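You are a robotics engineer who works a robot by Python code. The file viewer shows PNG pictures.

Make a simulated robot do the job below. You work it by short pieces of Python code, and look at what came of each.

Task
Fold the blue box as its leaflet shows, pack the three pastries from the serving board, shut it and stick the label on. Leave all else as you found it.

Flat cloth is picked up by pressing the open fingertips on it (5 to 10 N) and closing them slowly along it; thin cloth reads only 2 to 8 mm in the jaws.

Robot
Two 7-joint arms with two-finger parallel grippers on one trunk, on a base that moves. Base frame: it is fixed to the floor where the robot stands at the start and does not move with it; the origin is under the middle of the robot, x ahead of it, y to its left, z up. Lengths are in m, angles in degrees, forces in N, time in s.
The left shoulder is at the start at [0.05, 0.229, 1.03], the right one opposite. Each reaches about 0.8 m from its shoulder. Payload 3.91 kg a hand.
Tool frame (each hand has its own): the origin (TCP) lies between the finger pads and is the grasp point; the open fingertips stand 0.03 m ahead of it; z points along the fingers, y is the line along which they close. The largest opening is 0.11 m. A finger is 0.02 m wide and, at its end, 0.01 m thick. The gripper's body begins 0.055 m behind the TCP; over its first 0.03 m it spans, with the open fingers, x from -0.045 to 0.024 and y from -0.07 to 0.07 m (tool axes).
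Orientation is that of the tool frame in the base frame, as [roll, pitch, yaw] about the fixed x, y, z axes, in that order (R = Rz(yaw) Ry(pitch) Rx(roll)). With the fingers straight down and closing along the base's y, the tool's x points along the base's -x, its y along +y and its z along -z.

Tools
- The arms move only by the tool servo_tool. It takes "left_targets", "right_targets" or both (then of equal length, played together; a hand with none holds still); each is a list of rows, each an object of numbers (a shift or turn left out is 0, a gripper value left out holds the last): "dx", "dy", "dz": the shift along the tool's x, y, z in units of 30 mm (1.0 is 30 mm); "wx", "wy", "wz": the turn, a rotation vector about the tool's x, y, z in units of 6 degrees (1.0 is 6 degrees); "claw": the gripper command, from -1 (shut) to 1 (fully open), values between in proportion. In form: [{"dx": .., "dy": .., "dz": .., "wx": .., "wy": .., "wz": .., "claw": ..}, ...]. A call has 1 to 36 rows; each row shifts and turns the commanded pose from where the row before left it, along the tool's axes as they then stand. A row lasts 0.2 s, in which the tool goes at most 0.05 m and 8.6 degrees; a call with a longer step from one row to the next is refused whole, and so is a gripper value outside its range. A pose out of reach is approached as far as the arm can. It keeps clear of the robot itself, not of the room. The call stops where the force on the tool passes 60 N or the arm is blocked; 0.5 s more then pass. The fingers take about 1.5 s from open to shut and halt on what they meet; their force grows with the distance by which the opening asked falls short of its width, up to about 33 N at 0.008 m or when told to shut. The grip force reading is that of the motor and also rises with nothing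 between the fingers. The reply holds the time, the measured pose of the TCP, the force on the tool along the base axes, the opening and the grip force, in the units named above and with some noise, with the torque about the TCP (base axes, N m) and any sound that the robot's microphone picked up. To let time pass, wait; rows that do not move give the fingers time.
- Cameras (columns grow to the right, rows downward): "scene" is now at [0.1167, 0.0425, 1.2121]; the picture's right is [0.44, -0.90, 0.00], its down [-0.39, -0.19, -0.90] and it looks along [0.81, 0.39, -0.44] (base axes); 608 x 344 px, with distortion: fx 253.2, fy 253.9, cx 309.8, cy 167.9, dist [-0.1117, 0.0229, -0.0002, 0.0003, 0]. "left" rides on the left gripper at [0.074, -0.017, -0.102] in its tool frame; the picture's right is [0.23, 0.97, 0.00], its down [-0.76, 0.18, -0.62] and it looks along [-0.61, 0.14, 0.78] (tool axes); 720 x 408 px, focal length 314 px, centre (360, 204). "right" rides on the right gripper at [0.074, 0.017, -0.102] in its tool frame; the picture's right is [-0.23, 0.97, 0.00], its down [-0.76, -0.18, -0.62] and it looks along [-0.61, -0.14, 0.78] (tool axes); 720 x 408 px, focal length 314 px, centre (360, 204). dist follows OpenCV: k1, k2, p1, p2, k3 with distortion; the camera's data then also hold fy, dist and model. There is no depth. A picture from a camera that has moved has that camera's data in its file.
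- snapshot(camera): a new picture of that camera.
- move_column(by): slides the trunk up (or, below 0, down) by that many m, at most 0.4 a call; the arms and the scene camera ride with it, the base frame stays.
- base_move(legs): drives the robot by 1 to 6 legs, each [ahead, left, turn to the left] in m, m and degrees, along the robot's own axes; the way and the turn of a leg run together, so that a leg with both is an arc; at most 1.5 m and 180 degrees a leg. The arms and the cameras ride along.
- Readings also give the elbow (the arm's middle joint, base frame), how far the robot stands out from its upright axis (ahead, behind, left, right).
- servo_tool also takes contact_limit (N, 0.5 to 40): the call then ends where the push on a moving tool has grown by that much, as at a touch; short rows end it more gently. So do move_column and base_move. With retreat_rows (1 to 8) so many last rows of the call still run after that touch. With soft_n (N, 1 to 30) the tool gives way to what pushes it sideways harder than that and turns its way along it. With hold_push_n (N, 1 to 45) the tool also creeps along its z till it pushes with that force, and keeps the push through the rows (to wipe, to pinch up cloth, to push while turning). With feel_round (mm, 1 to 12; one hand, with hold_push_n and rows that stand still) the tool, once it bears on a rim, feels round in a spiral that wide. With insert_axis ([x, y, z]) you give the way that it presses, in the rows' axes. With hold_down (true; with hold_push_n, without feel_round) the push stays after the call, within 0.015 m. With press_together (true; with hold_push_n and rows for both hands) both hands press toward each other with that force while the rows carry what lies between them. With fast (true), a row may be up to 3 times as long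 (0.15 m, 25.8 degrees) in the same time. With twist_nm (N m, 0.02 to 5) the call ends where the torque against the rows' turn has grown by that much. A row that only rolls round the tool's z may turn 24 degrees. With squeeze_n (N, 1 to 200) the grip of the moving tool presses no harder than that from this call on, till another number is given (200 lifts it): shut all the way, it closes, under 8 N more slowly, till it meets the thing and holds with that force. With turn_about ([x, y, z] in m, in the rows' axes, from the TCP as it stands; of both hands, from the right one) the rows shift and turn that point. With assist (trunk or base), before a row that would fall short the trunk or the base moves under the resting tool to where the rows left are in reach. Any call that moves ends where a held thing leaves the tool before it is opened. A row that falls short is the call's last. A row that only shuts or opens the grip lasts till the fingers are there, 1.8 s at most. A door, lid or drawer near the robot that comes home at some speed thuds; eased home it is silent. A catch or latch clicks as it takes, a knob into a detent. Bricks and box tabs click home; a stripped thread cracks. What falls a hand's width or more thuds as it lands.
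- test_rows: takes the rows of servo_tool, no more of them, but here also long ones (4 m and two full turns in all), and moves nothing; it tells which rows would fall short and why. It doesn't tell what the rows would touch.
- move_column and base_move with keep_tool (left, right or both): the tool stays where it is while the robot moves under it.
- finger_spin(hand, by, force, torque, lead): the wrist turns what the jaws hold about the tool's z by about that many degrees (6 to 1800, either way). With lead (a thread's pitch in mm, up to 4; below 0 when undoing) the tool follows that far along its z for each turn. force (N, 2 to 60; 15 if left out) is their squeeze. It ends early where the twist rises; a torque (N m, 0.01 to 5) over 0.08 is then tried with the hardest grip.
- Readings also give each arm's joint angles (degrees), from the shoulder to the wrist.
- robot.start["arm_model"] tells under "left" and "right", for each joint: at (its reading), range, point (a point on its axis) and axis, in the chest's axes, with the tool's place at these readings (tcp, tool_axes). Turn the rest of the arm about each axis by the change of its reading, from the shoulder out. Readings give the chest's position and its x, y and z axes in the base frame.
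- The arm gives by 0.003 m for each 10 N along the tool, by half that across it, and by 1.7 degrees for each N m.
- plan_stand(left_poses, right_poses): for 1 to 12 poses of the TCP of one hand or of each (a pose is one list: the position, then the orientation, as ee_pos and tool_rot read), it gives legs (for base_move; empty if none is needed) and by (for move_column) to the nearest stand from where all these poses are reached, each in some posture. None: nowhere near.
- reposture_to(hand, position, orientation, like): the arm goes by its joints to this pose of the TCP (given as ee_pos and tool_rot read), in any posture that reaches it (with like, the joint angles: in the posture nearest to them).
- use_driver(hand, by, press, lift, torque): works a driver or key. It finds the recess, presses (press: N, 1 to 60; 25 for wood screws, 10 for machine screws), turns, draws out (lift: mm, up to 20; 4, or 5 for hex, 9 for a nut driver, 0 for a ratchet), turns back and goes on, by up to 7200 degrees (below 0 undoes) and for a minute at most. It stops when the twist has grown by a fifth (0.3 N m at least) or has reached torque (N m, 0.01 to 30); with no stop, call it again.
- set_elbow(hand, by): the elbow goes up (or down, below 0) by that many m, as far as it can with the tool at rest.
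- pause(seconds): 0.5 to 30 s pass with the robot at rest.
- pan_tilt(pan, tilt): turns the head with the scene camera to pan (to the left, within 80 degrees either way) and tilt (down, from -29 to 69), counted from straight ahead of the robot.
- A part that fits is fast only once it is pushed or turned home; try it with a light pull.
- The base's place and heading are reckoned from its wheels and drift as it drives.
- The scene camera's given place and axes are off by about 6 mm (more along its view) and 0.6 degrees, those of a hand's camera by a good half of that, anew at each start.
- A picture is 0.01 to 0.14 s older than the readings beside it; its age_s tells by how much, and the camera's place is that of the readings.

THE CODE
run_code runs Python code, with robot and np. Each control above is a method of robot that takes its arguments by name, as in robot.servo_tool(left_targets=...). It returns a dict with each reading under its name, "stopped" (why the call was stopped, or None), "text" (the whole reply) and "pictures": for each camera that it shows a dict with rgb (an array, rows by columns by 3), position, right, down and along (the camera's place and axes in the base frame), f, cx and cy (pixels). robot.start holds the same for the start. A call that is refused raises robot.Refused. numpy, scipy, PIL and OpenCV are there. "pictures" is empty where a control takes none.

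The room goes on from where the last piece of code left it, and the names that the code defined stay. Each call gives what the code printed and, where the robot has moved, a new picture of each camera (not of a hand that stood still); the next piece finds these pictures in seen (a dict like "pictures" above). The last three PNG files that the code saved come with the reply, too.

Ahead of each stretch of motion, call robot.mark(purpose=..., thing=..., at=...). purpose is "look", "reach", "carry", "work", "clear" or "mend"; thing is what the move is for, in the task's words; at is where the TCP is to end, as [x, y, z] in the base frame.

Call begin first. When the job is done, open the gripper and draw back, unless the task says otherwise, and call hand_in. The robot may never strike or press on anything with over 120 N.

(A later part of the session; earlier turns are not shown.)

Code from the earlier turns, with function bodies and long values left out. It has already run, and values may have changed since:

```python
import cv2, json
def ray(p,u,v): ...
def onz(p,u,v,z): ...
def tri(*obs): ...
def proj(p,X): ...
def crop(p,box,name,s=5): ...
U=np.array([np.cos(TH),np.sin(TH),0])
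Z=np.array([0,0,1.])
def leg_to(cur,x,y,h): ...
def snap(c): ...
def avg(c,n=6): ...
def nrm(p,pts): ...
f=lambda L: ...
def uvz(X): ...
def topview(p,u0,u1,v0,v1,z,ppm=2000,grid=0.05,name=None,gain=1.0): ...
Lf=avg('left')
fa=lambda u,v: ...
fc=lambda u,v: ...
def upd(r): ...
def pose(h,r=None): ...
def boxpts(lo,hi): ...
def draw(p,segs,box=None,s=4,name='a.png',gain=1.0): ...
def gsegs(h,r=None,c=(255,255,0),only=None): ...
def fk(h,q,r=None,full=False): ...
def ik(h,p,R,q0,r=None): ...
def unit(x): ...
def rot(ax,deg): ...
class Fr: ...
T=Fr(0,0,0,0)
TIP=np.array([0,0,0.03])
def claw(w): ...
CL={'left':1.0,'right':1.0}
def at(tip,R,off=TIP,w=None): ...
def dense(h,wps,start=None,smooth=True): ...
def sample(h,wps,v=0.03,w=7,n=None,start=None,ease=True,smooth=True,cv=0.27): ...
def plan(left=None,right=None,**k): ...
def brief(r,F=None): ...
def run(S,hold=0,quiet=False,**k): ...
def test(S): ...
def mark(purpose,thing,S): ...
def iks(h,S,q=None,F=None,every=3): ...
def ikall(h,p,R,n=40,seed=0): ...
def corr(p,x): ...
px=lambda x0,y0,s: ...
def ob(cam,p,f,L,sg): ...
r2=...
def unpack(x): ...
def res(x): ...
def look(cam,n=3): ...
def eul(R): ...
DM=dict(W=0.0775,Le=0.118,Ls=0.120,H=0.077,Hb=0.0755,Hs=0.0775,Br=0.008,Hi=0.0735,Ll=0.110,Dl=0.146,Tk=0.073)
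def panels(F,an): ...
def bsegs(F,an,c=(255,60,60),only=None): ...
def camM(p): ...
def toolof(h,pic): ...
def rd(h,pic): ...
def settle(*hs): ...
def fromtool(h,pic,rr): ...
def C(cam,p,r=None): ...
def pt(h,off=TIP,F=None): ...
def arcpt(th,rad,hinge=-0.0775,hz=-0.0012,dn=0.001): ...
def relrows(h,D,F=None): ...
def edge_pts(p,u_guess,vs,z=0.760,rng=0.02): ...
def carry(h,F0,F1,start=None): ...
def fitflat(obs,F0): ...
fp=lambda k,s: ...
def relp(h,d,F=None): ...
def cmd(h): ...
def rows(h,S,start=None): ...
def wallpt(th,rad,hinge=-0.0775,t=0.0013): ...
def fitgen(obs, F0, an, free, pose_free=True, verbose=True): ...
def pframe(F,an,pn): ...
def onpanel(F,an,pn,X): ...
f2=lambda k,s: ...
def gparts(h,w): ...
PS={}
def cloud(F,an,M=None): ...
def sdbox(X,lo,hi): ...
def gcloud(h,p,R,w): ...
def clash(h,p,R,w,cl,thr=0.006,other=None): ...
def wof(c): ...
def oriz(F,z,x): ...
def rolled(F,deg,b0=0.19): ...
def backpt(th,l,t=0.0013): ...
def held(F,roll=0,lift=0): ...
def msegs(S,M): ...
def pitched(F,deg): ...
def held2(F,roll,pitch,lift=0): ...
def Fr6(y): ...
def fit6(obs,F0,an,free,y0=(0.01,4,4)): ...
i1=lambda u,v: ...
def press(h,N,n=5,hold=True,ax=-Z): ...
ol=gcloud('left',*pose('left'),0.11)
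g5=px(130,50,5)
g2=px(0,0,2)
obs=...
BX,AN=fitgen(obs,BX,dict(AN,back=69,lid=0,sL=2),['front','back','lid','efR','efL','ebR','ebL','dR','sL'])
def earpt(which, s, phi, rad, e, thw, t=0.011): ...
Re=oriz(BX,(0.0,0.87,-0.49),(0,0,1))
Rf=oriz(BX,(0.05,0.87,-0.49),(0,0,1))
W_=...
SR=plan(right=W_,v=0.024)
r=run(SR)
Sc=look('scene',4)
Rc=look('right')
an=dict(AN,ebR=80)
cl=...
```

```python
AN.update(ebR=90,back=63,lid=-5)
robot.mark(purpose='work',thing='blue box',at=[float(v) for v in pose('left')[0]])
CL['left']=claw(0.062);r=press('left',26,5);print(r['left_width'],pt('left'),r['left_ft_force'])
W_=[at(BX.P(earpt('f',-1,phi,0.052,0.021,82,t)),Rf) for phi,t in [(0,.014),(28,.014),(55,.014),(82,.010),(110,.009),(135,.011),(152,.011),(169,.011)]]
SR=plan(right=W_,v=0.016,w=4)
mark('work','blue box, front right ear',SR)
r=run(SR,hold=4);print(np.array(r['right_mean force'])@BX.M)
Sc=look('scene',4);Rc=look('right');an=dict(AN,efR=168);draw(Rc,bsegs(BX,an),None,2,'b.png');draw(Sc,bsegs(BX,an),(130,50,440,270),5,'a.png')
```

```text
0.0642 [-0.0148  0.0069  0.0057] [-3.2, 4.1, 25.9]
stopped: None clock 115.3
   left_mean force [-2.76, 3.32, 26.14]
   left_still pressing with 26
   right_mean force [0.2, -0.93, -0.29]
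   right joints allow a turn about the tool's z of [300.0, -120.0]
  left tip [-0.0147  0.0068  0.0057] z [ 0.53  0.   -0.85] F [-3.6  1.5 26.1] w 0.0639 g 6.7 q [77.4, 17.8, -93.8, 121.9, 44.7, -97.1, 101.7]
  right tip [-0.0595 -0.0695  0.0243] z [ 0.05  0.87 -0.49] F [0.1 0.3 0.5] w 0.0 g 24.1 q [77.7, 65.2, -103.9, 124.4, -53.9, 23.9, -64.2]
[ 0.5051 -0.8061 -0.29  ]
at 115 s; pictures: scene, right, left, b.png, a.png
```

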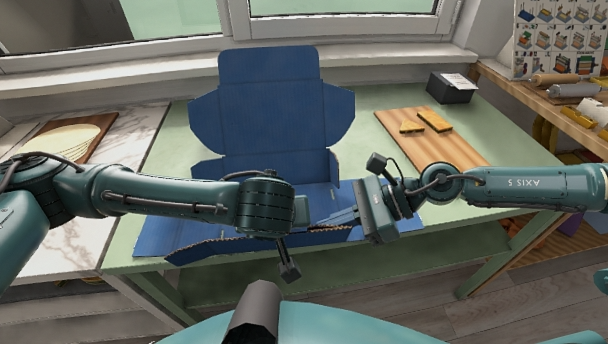

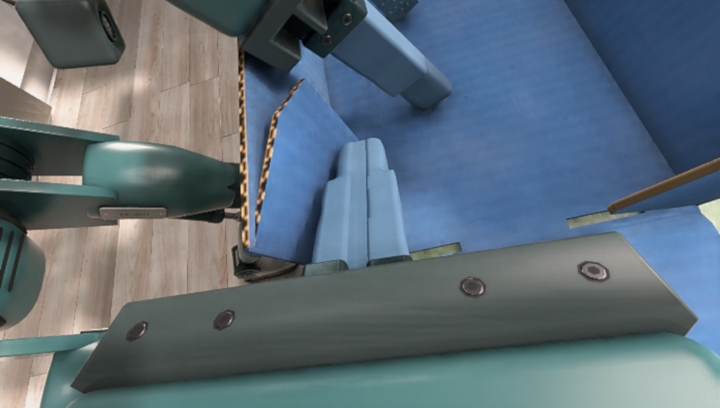

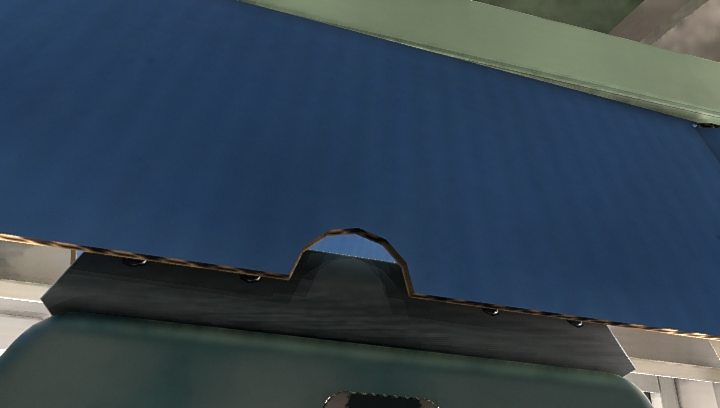

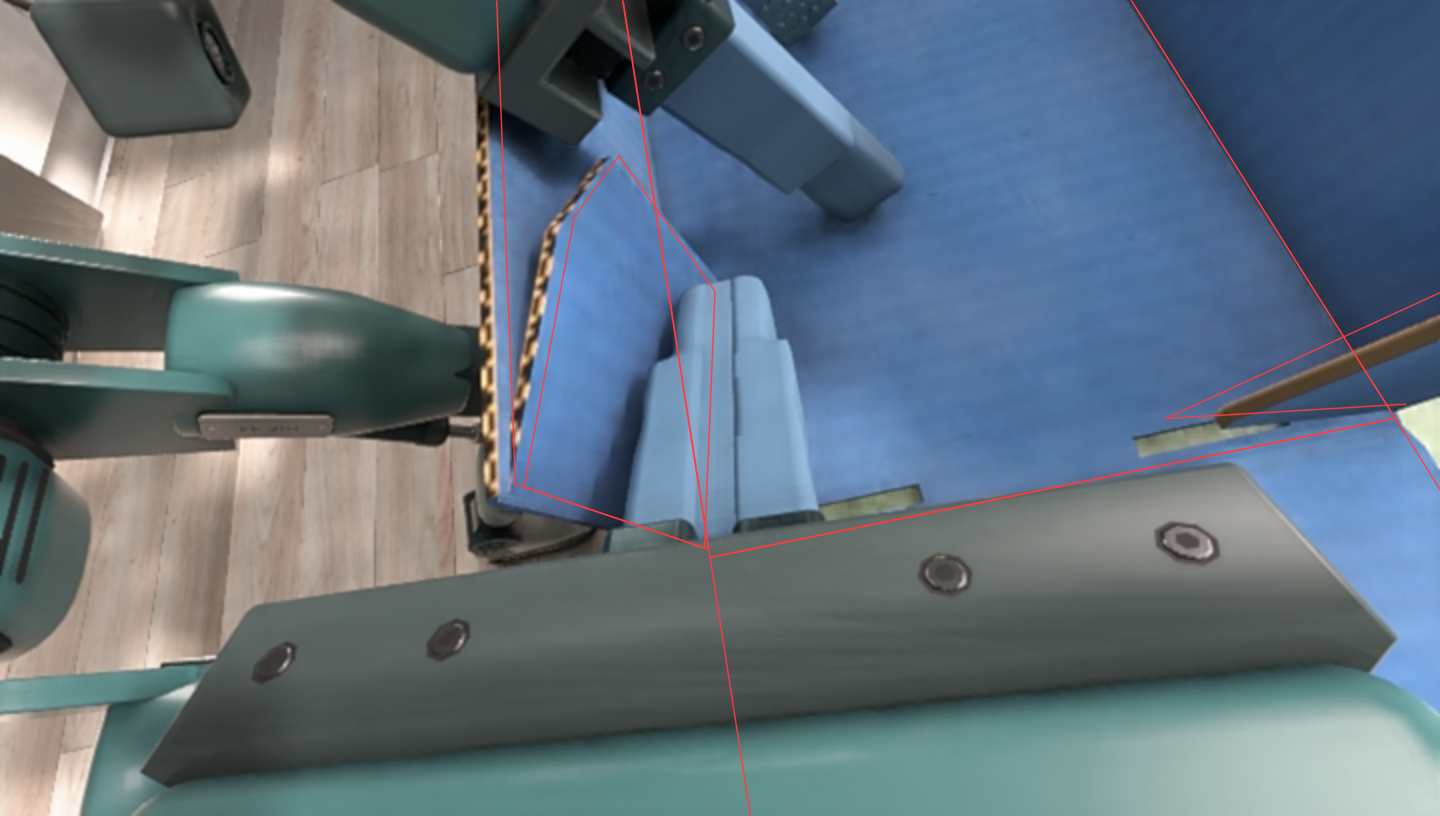

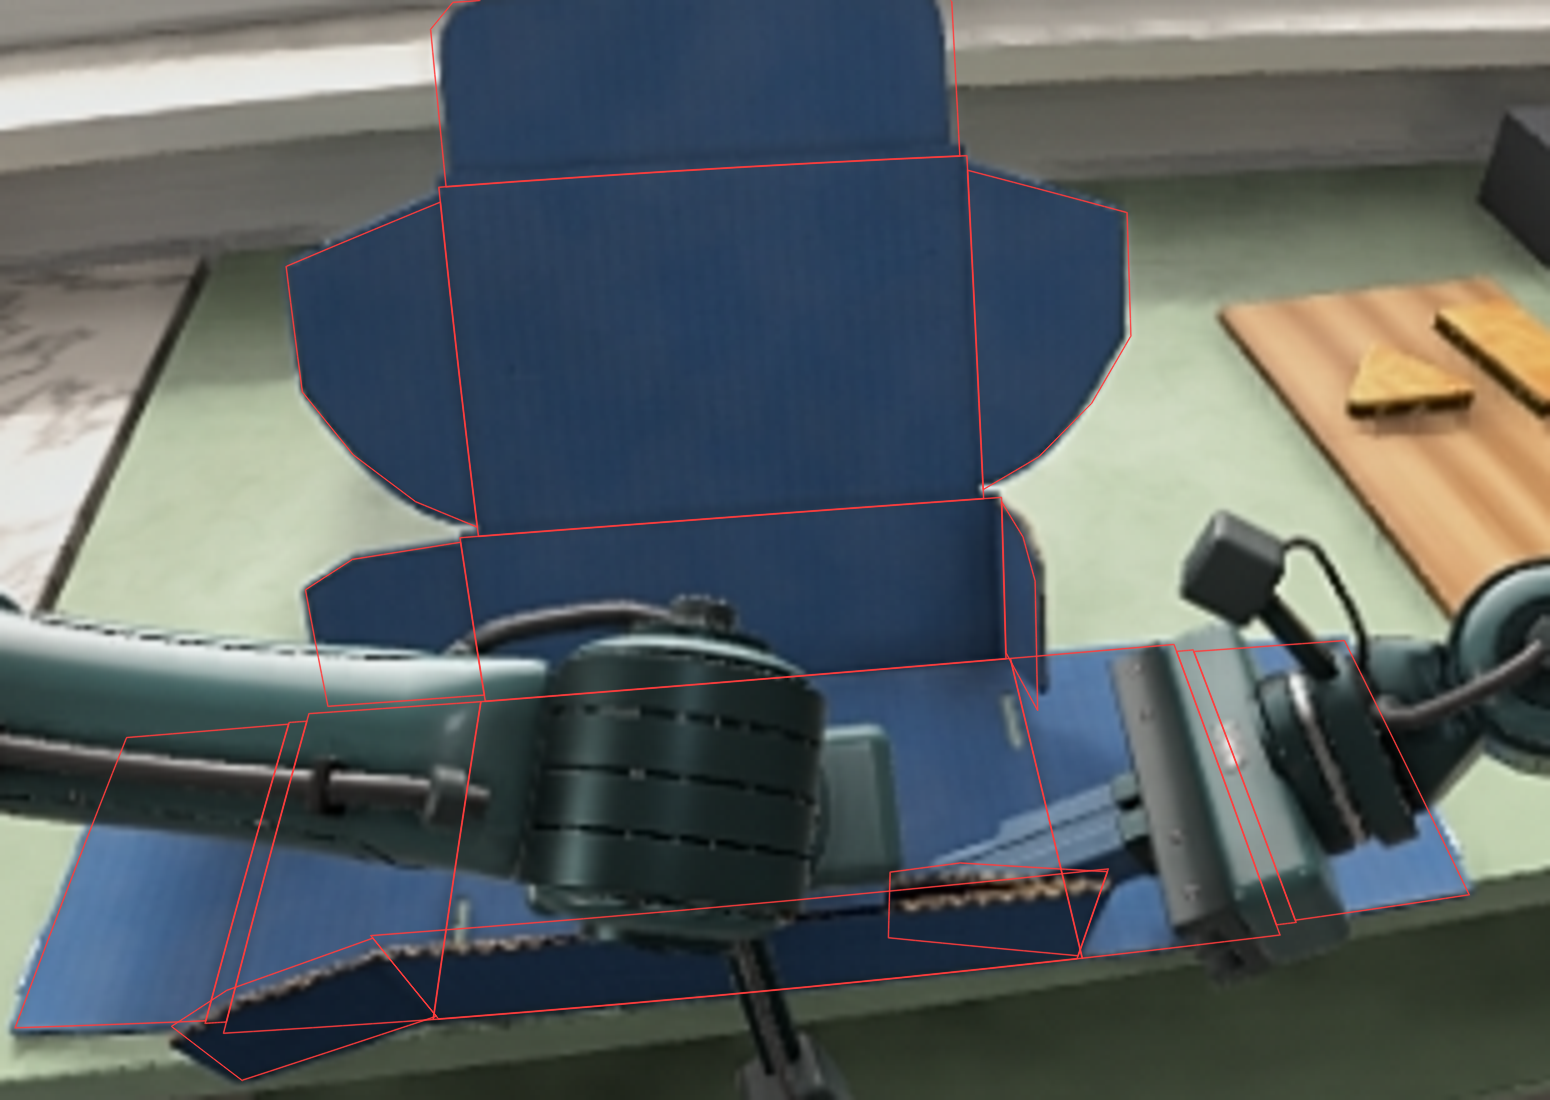

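```python
Rhr=oriz(BX,(0,0.68,-0.73),(0,0,1))
W_=[at(BX.P(-0.036,-0.092,0.028),Rf),at(BX.P(-0.018,-0.125,0.030),Rf),at(BX.P(-0.010,-0.158,0.032),oriz(BX,(0.02,0.8,-0.6),(0,0,1)),w=0.0),at(BX.P(0.008,-0.185,0.028),Rhr,w=0.05),at(BX.P(0.014,-0.190,0.014),Rhr,w=0.10)]
SR=plan(right=W_,v=0.02,w=5,cv=0.22);mark('reach','blue box',SR)
r=run(SR,quiet=True);print(r['stopped'],pt('right'),r['right_width'])
r=press('right',12,6);brief(r)
Sc=look('scene',4);Rc=look('right');an=dict(AN,efR=90,front=79,back=60);draw(Rc,bsegs(BX,an),None,2,'b.png');draw(Sc,bsegs(BX,an),(130,50,440,270),5,'a.png')
RLe=oriz(BX,(-0.05,-0.87,-0.49),(0,0,1))
WL=[at(BX.P(-0.02,0.02,0.06),BX.R(fwd=28)),at(BX.P(-0.04,0.09,0.115),oriz(BX,(0.35,-0.35,-0.87),(-0.7,-0.7,0)),w=0.03),at(BX.P(-0.125,0.17,0.095),oriz(BX,(0.05,-0.75,-0.66),(-0.15,-0.3,1)),w=0),at(BX.P(-0.127,0.172,0.03),RLe)]
SL=plan(left=WL,v=0.028,w=8);iks('left',SL['left'],every=2);test(SL)
cl=cloud(BX,an)
for i,(p,R,c) in enumerate(SL['left']):
    o=clash('left',p,R,wof(c),cl,0.008)
    if o: print(i,o)
```

```text
None [ 0.0141 -0.1882  0.0119] 0.1
stopped: None clock 120.2
   left_mean force [-1.84, 2.6, 25.47]
   left_still pressing with 26
   right_mean force [-2.8, -0.35, 8.83]
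   right_still pressing with 12
   right joints allow a turn about the tool's z of [260.0, -100.0]
  left tip [-0.0147  0.0067  0.0058] z [ 0.53  0.   -0.85] F [-3.   2.1 25.2] w 0.0639 g 6.7 q [77.3, 17.8, -94.0, 121.8, 44.4, -96.9, 101.7]
  right tip [ 0.0135 -0.1887  0.0066] z [ 0.    0.69 -0.72] F [-3.5 -2.1 11.5] w 0.0996 g 0.0 q [82.7, 67.4, -99.5, 105.2, -55.2, 51.8, -69.1]
0 [ 78.  18. -92. 123.  47. -98. 101.] err 0.0 0.0 elbow [0.59 0.94 0.97]
2 [  82.   21.  -86.  124.   57. -100.   98.] err 0.0 0.0 elbow [0.59 0.95 0.99]
4 [ 81.  27. -78. 127.  63. -99. 105.] err 0.0 0.0 elbow [0.58 0.98 0.99]
6 [ 78.  34. -71. 130.  68. -96. 113.] err 0.0 0.0 elbow [0.57 1.02 0.98]
8 [ 75.  41. -64. 133.  72. -91. 120.] err 0.0 0.0 elbow [0.54 1.06 0.97]
10 [ 70.  50. -59. 136.  77. -85. 126.] err 0.0 0.0 elbow [0.51 1.09 0.97]
12 [ 64.  61. -53. 137.  88. -77. 127.] err 0.0 0.0 elbow [0.46 1.13 0.97]
14 [ 58.  74. -50. 138. 101. -67. 125.] err 0.0 0.0 elbow [0.4  1.16 0.99]
16 [ 52.  86. -52. 138. 116. -57. 118.] err 0.0 0.0 elbow [0.34 1.18 1.02]
18 [ 47.  91. -56. 134. 128. -52. 109.] err 0.0 0.0 elbow [0.32 1.18 1.03]
20 [ 40.  87. -63. 126. 137. -50.  93.] err 0.0 0.0 elbow [0.33 1.18 1.01]
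21 [ 39.  85. -64. 124. 139. -50.  90.] err 0.0 0.0 elbow [0.34 1.18 1.  ]
every row is in reach
20 {'tip/efL': 7, 'fin/efL': 5}
21 {'tip/efL': 7, 'fin/efL': 3}
at 120 s; pictures: scene, right, b.png, a.png
```

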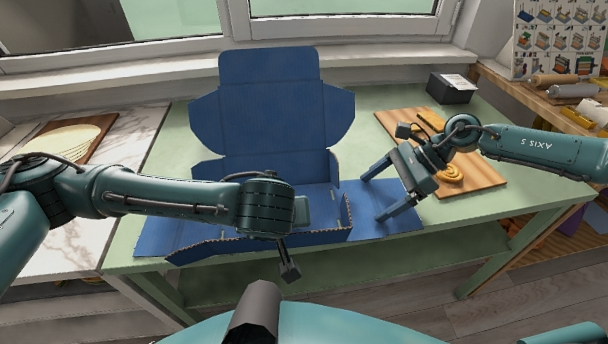

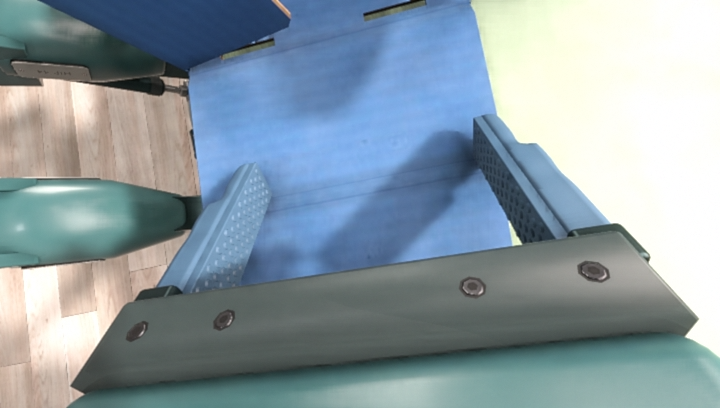

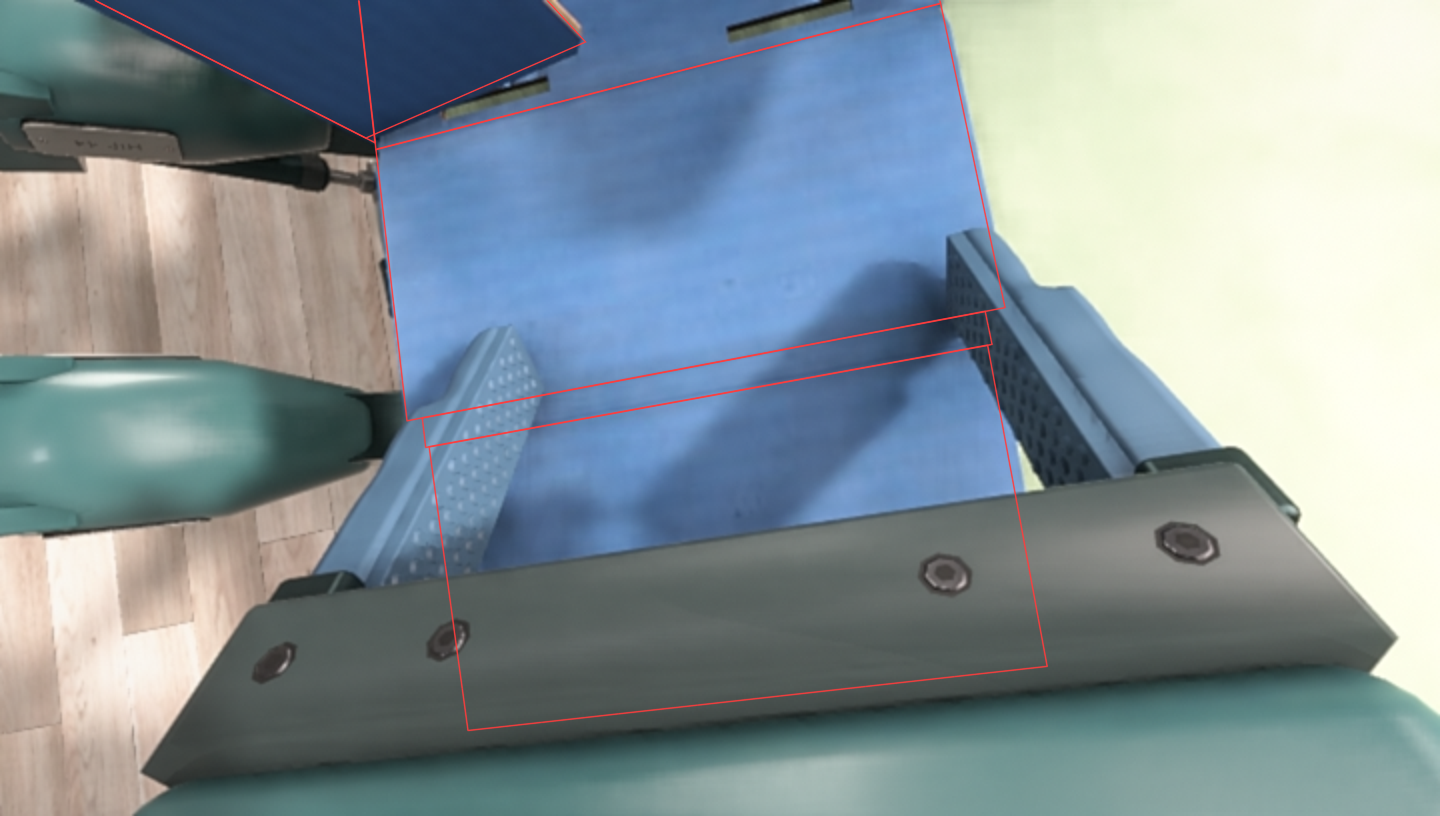

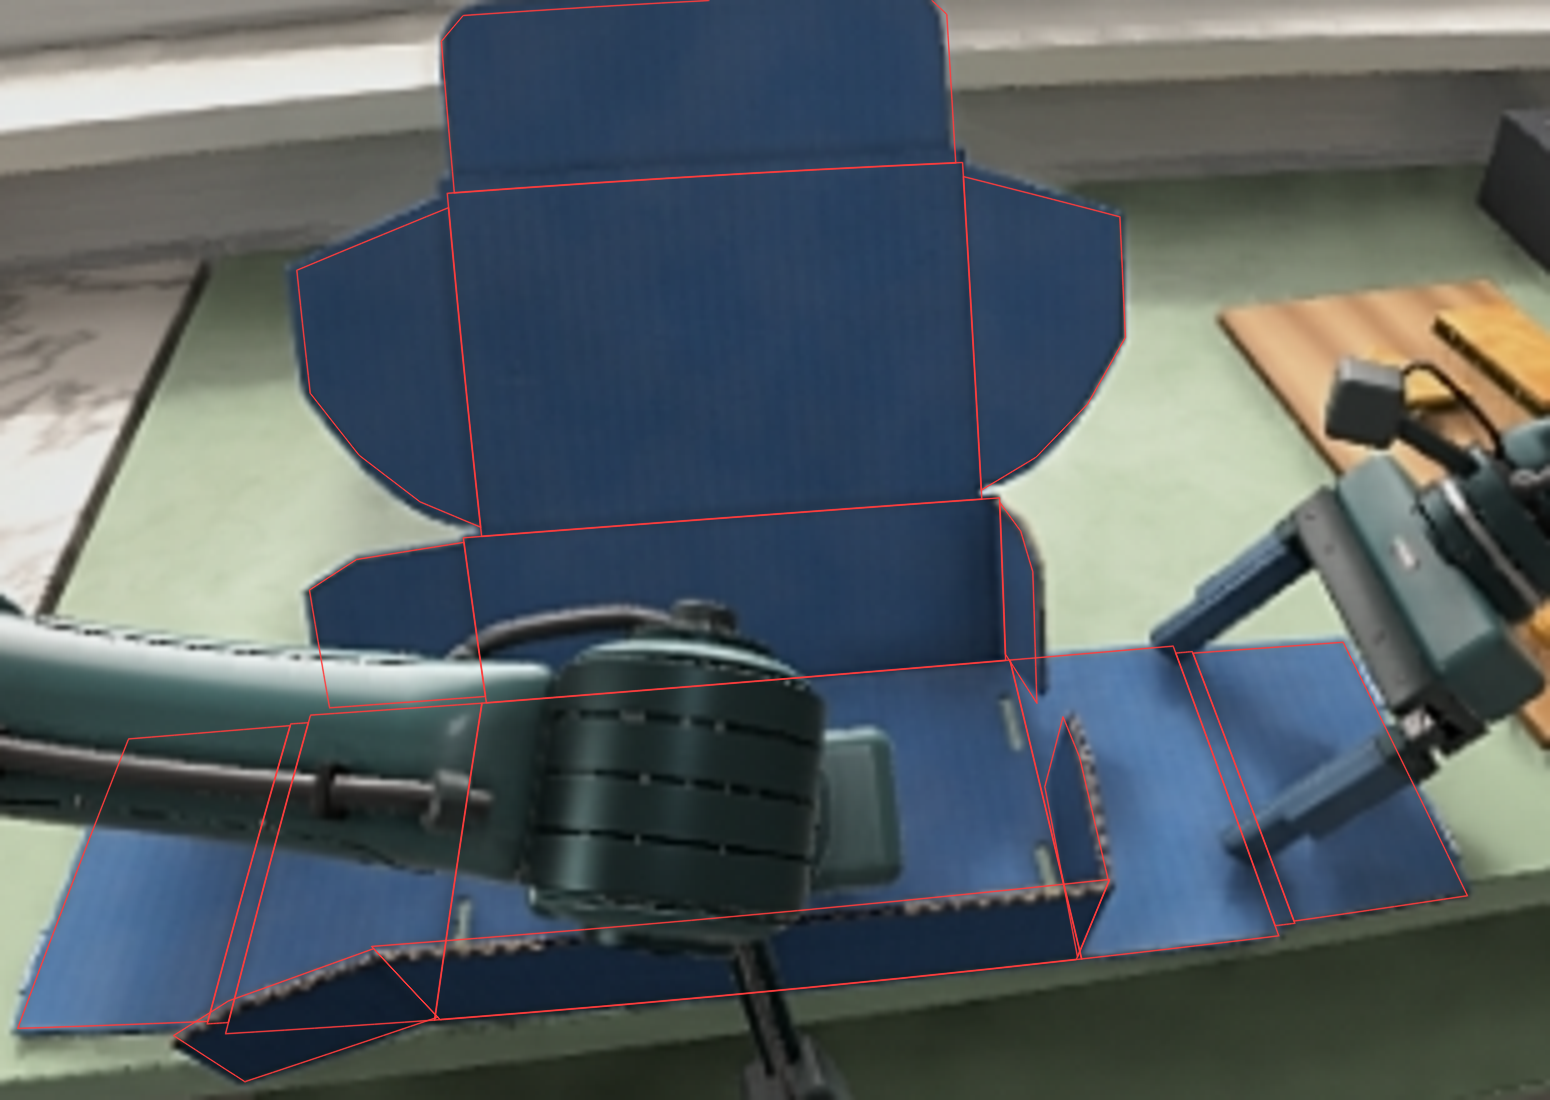

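```python
AN.update(efR=89,front=78,back=60,lid=-3,ebR=88)
print('leaflet corner',T.inv(onz(C('left',Lf,r2),509,163,0.762)))
WL=[at(BX.P(-0.02,0.02,0.06),BX.R(fwd=28)),at(BX.P(-0.04,0.09,0.115),oriz(BX,(0.3,-0.35,-0.89),(-0.7,-0.7,0)),w=0.03),at(BX.P(-0.13,0.165,0.10),oriz(BX,(0.0,-0.75,-0.66),(-0.15,-0.3,1)),w=0),at(BX.P(-0.152,0.172,0.045),RLe)]
SL=plan(left=WL,v=0.028,w=8);mark('reach','blue box, front left ear',SL)
r=run(SL)
p,R=cmd('right')
SR=plan(right=[(p-0.038*U,R,None)],v=0.011);mark('work','blue box',SR)
r=run(SR,hold=2,hold_push_n=14,insert_axis=[float(v) for v in R.T@-Z],hold_down=True,quiet=True)
r=press('right',26,4);BX=Fr(BX.u-0.019,BX.v,0.7625,BX.ang);brief(r)
Sc=look('scene',4);draw(Sc,bsegs(BX,AN),(130,50,440,290),5,'a.png')
```

```text
leaflet corner [0.603  1.1692 0.762 ]
stopped: None clock 125.5
   right_still pressing with 12
   left joints allow a turn about the tool's z of [260.0, -80.0]
  left tip [-0.1545  0.1739  0.0434] z [-0.06 -0.87 -0.49] F [0.3 0.  0.1] w 0.0002 g 25.9 q [31.5, 91.8, -58.0, 129.6, 142.4, -48.9, 88.2]
  right tip [ 0.0147 -0.1887  0.0068] z [-0.    0.69 -0.72] F [-4.3  0.1 12.1] w 0.0996 g 0.1 q [82.7, 67.4, -99.4, 105.3, -55.1, 51.9, -69.2]
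stopped: None clock 128.0
   left_mean force [0.0, -0.25, 0.19]
   right_mean force [4.45, -1.65, 22.75]
   right_still pressing with 26
   right joints allow a turn about the tool's z of [250.0, -110.0]
  left tip [-0.1353  0.1749  0.0438] z [-0.06 -0.87 -0.49] F [ 0.2 -0.2  0.5] w 0.0002 g 25.9 q [31.6, 91.6, -57.9, 129.6, 142.1, -48.8, 88.4]
  right tip [ 0.     -0.1907  0.007 ] z [ 0.01  0.7  -0.72] F [ 3.1 -1.4 25.9] w 0.0995 g 0.1 q [81.6, 73.0, -99.6, 112.9, -57.5, 49.3, -67.3]
at 128 s; pictures: scene, right, left, a.png
```

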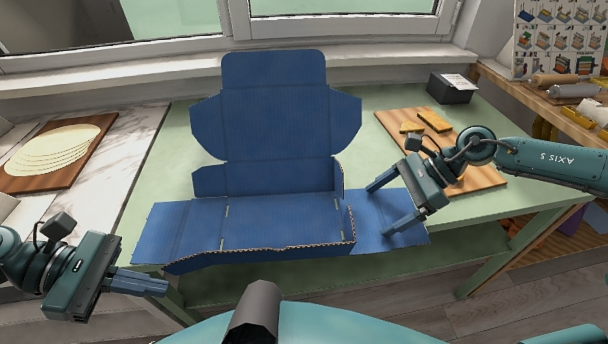

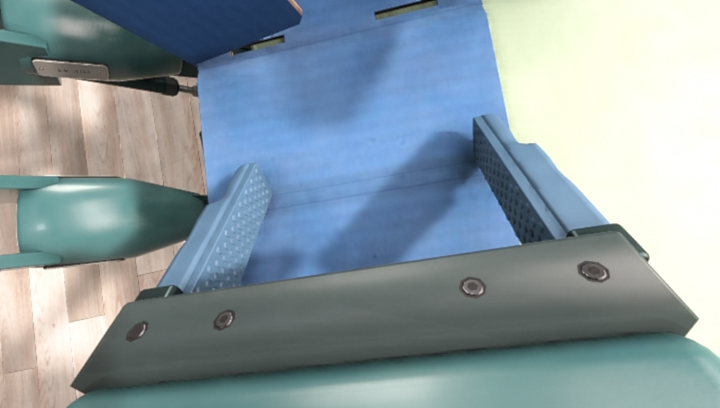

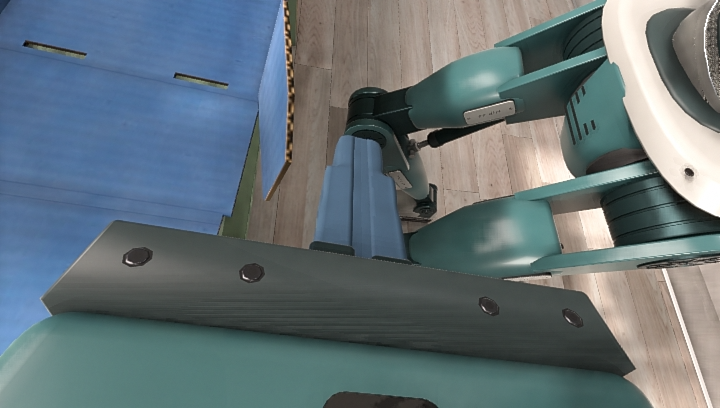

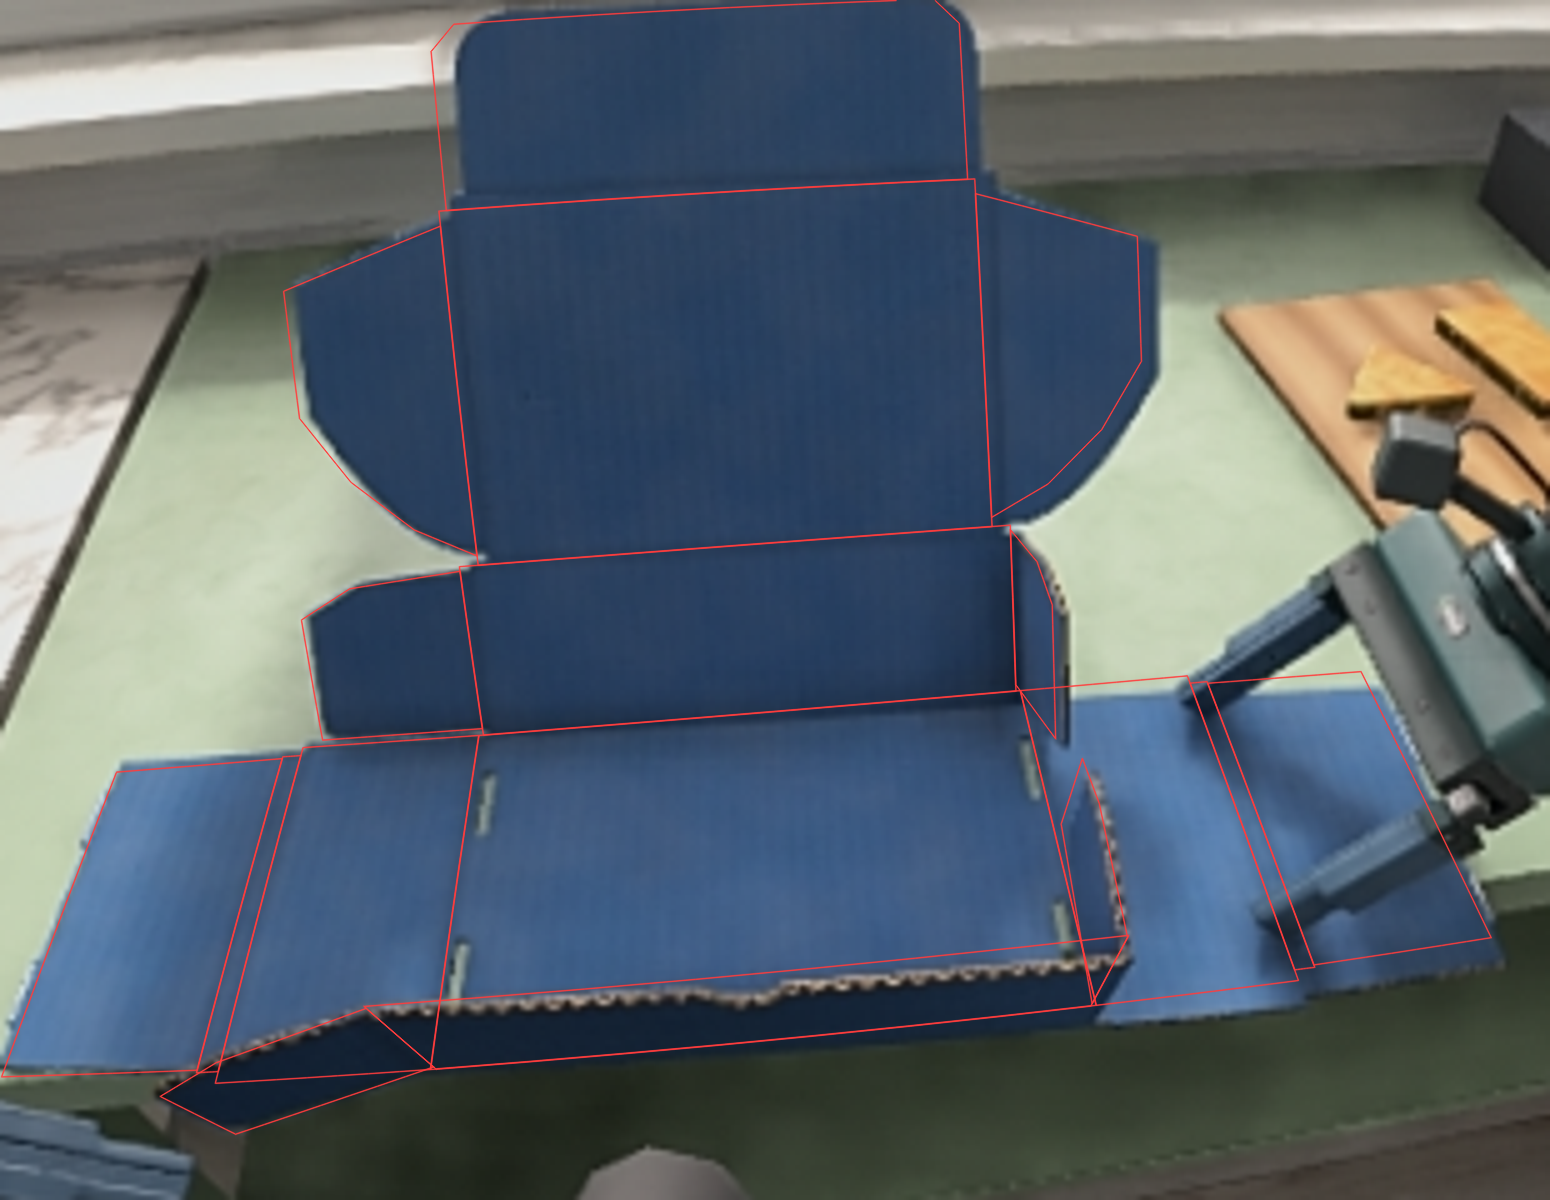

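```python
DM.update(Dl=0.150,Tk=0.068)
FLAT={k:T.inv(v) for k,v in panels(T,{}).items()}
def rebuild():
    for k,Y in FLAT.items():
        lo,hi=Y.min(0),Y.max(0);gx,gy=np.meshgrid(np.arange(lo[0],hi[0],0.005),np.arange(lo[1],hi[1],0.005));G=np.c_[gx.ravel(),gy.ravel()]
        cn=(Y[:,:2]*1000).astype(np.float32).reshape(-1,1,2)
        G=G[[cv2.pointPolygonTest(cn,(float(a*1000),float(b*1000)),False)>0 for a,b in G]];E_=np.concatenate([np.linspace(Y[i,:2],Y[(i+1)%len(Y),:2],30) for i in range(len(Y))])
        G=np.r_[G,E_];PS[k]=np.c_[G,np.full(len(G),-0.0013)]
rebuild()
L=look('left');Rc=look('right')
obs=[(Sc,None,f2('if',-1),g5(1503,962)),(Sc,None,f2('ib',-1),g5(1380,690)),(Sc,None,f2('s4',-1),g5(1025,738)),(Sc,None,f2('s3',-1),g5(1036,799)),(Sc,None,f2('s1',1),g5(464,939)),(Sc,None,f2('s4',1),g5(490,772)),(Sc,None,f2('s3',1),g5(483,835)),(Sc,None,f2('ib',1),g5(121,763)),
(L,None,f2('s4',1),(24,43)),(L,None,f2('s3',1),(86,56)),(L,None,f2('s1',1),(174,75)),(L,None,f2('s2',1),(228,87)),(L,None,f2('wf',1),(232,216)),(Rc,None,f2('s3',-1),(375,16)),(Rc,None,f2('s1',-1),(285,38)),
(Sc,'dL',f2('d1',1),g5(308,412)),(Sc,'dL',f2('d2',1),g5(295,283)),(Sc,'dR',f2('d2',-1),g5(1159,243)),(Sc,'lid',(0.303,0.11),g5(451,194)),(Sc,'lid',(0.303,-0.11),g5(997,172)),(Sc,'back',(0.153,-0.118),g5(1024,531)),(Sc,'back',(0.153,0.118),g5(466,567)),
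(Sc,'front',(-0.1545,-0.118),g5(1128,960)),(Sc,'front',(-0.1545,0.118),g5(369,1007)),(L,'efL',(-0.137,0.189),(288,161)),(L,'efL',(-0.081,0.189),(266,199)),(Sc,'ebL',f2('b1',1),g5(308,616)),(Sc,'ebR',(0.081,-0.189),g5(1066,747)),(Rc,'efR',(-0.081,-0.189),(301,15))]
BX,AN=fitgen(obs,BX,AN,['front','back','lid','efR','efL','ebR','ebL'])
Rf=oriz(BX,(-0.05,-0.87,-0.49),(0,0,1));Rb=oriz(BX,(0.16,-0.86,-0.49),(0,0,1));Rb0=oriz(BX,(-0.05,-0.87,-0.49),(0,0,1))
PH=[(0,.014),(28,.014),(55,.014),(82,.010),(110,.009),(135,.011),(152,.011),(168,.011)]
WF=[at(BX.P(-0.124,0.172,0.027),Rf)]+[at(BX.P(earpt('f',1,phi,0.052,0.02,78,t)),Rf) for phi,t in PH]
WT=[at(BX.P(-0.038,0.095,0.028),Rf),at(BX.P(-0.012,0.160,0.032),Rf),at(BX.P(0.055,0.216,0.034),Rb0),at(BX.P(0.122,0.204,0.03),Rb0),at(BX.P(0.124,0.172,0.024),Rb0)]
WB=[at(BX.P(earpt('b',1,phi,0.052,0.016,62,t)),Rb0 if phi<60 else Rb) for phi,t in PH]
for (phi,t),(p,R,_) in zip(PH,WF[1:]): print('f',phi,clash('left',p,R,0,cloud(BX,dict(AN,efL=phi)),0.002))
for (phi,t),(p,R,_) in zip(PH,WB): print('b',phi,BX.inv(p+R@TIP),clash('left',p,R,0,cloud(BX,dict(AN,efL=89,ebL=phi)),0.003))
S_=sample('left',WT,start=WF[-1][:2])
for i,(p,R,c) in enumerate(S_): print(i,clash('left',p,R,0,cloud(BX,dict(AN,efL=89)),0.005))
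iks('left',sample('left',WF+WT+WB,v=0.03))
```

```text
[ 0.6387  0.6325 -4.3999] {'front': 76.6, 'back': 60.1, 'lid': -0.5, 'efR': 89.4, 'efL': -13.7, 'ebR': 87.3, 'ebL': 0.7} rms 0.84
f 0 {'tip/efL': -3, 'fin/efL': -4}
f 28 {'tip/efL': -1}
f 55 {'tip/efL': 1}
f 82 {'tip/efL': 1}
f 110 {'tip/efL': 1}
f 135 {'tip/efL': 1}
f 152 {'tip/efL': 0}
f 168 {'tip/efL': -1}
b 0 [0.0974 0.17   0.0063] {'tip/ebL': -4, 'tip/table': 0, 'fin/ebL': -3}
b 28 [0.0744 0.1705 0.0185] {'tip/ebL': -1}
b 55 [0.0545 0.1593 0.0291] {'tip/ebL': 1}
b 82 [0.0408 0.1351 0.0363] {'tip/ebL': 0}
b 110 [0.0391 0.1087 0.0372] {'tip/ebL': 3}
b 135 [0.0457 0.089  0.0337] {}
b 152 [0.0549 0.0773 0.0288] {'tip/ebL': 1}
b 168 [0.066  0.0694 0.023 ] {'tip/ebL': -1}
0 {'fin/efL': -8}
1 {'tip/efL': -2, 'fin/efL': -7}
2 {'tip/efL': -4}
3 {}
4 {}
5 {}
6 {}
7 {}
8 {}
9 {}
10 {}
11 {'fin/ebL': 5}
0 [ 32.  89. -58. 128. 140. -50.  89.] err 0.0 0.0 elbow [0.33 1.18 1.01]
3 [ 39.  74. -57. 114. 133. -58.  96.] err 0.0 0.0 elbow [0.38 1.16 0.95]
6 [ 46.  62. -61. 114. 123. -54. 110.] err 0.0 0.0 elbow [0.43 1.13 0.92]
9 [ 45.  62. -61. 114. 123. -54. 110.] err 0.0 0.0 elbow [0.42 1.14 0.92]
12 [ 46.  65. -57. 101. 131. -66.  99.] err 0.0 0.0 elbow [0.42 1.14 0.93]
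15 [ 53.  56. -57.  79. 131. -79.  94.] err 0.0 0.0 elbow [0.46 1.11 0.92]
18 [ 59.  43. -60.  66. 127. -80.  94.] err 0.0 0.0 elbow [0.51 1.06 0.91]
21 [ 52.  54. -59.  87. 128. -71.  99.] err 0.0 0.0 elbow [0.46 1.11 0.91]
24 [ 49.  61. -61. 108. 120. -47. 118.] err 0.0 0.0 elbow [0.43 1.13 0.92]
27 [ 52.  51. -65. 102. 113. -45. 123.] err 0.0 0.0 elbow [0.47 1.1  0.9 ]
at 128 s; pictures: none, as the robot has not moved
```

```python
PH=[(0,.015),(28,.014),(55,.014),(82,.010),(110,.009),(135,.011),(152,.011),(170,.011)]
WF=[at(BX.P(-0.122,0.172,0.026),Rf)]+[at(BX.P(earpt('f',1,phi,0.052,0.019,77,t)),Rf) for phi,t in PH]
SL=plan(left=WF,v=0.016,w=4);mark('work','blue box, front left ear',SL)
r=run(SL,hold=4,quiet=True);print(r['stopped'],pt('left'),np.array(r['left_mean force'])@BX.M)
L1_=look('left',1);draw(L1_,bsegs(BX,dict(AN,efL=168)),None,2,'c.png')
SL=plan(left=WT,v=0.024);mark('reach','blue box, rear left ear',SL)
r=run(SL,quiet=True);print(r['stopped'],pt('left'))
def eb(phi,t):
    X=earpt('b',1,phi,0.052,0.015,61,t);X[2]=max(X[2],0.021);return X
WB=[at(BX.P(eb(phi,t)),Rb0 if phi<60 else Rb) for phi,t in PH]
SL=plan(left=WB,v=0.016,w=4);mark('work','blue box, rear left ear',SL)
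r=run(SL,hold=4);print(np.array(r['left_mean force'])@BX.M)
Sc=look('scene',4);L=look('left');an=dict(AN,efL=90,ebL=168);draw(L,bsegs(BX,an),None,2,'b.png');draw(Sc,bsegs(BX,an),(130,50,440,290),5,'a.png')
```

```text
None [-0.0617  0.0689  0.0218] [0.8618 0.0508 1.02  ]
None [0.126  0.1709 0.023 ]
stopped: None clock 140.0
   left_mean force [-0.69, -0.02, 1.09]
   right_mean force [3.61, -1.57, 25.56]
   right_still pressing with 26
   left joints allow a turn about the tool's z of [300.0, -80.0]
  left tip [0.0654 0.0663 0.0239] z [ 0.16 -0.86 -0.49] F [-0.8 -0.7  2.4] w 0.0002 g 25.8 q [51.4, 50.5, -64.3, 102.5, 112.6, -44.8, 123.3]
  right tip [ 0.0079 -0.1884  0.007 ] z [-0.02  0.7  -0.72] F [ 4.4 -1.1 24.1] w 0.0993 g 0.0 q [81.5, 72.8, -99.6, 112.6, -57.2, 49.6, -67.9]
[-0.6342 -0.2726  1.09  ]
at 140 s; pictures: scene, left, c.png, b.png, a.png
```

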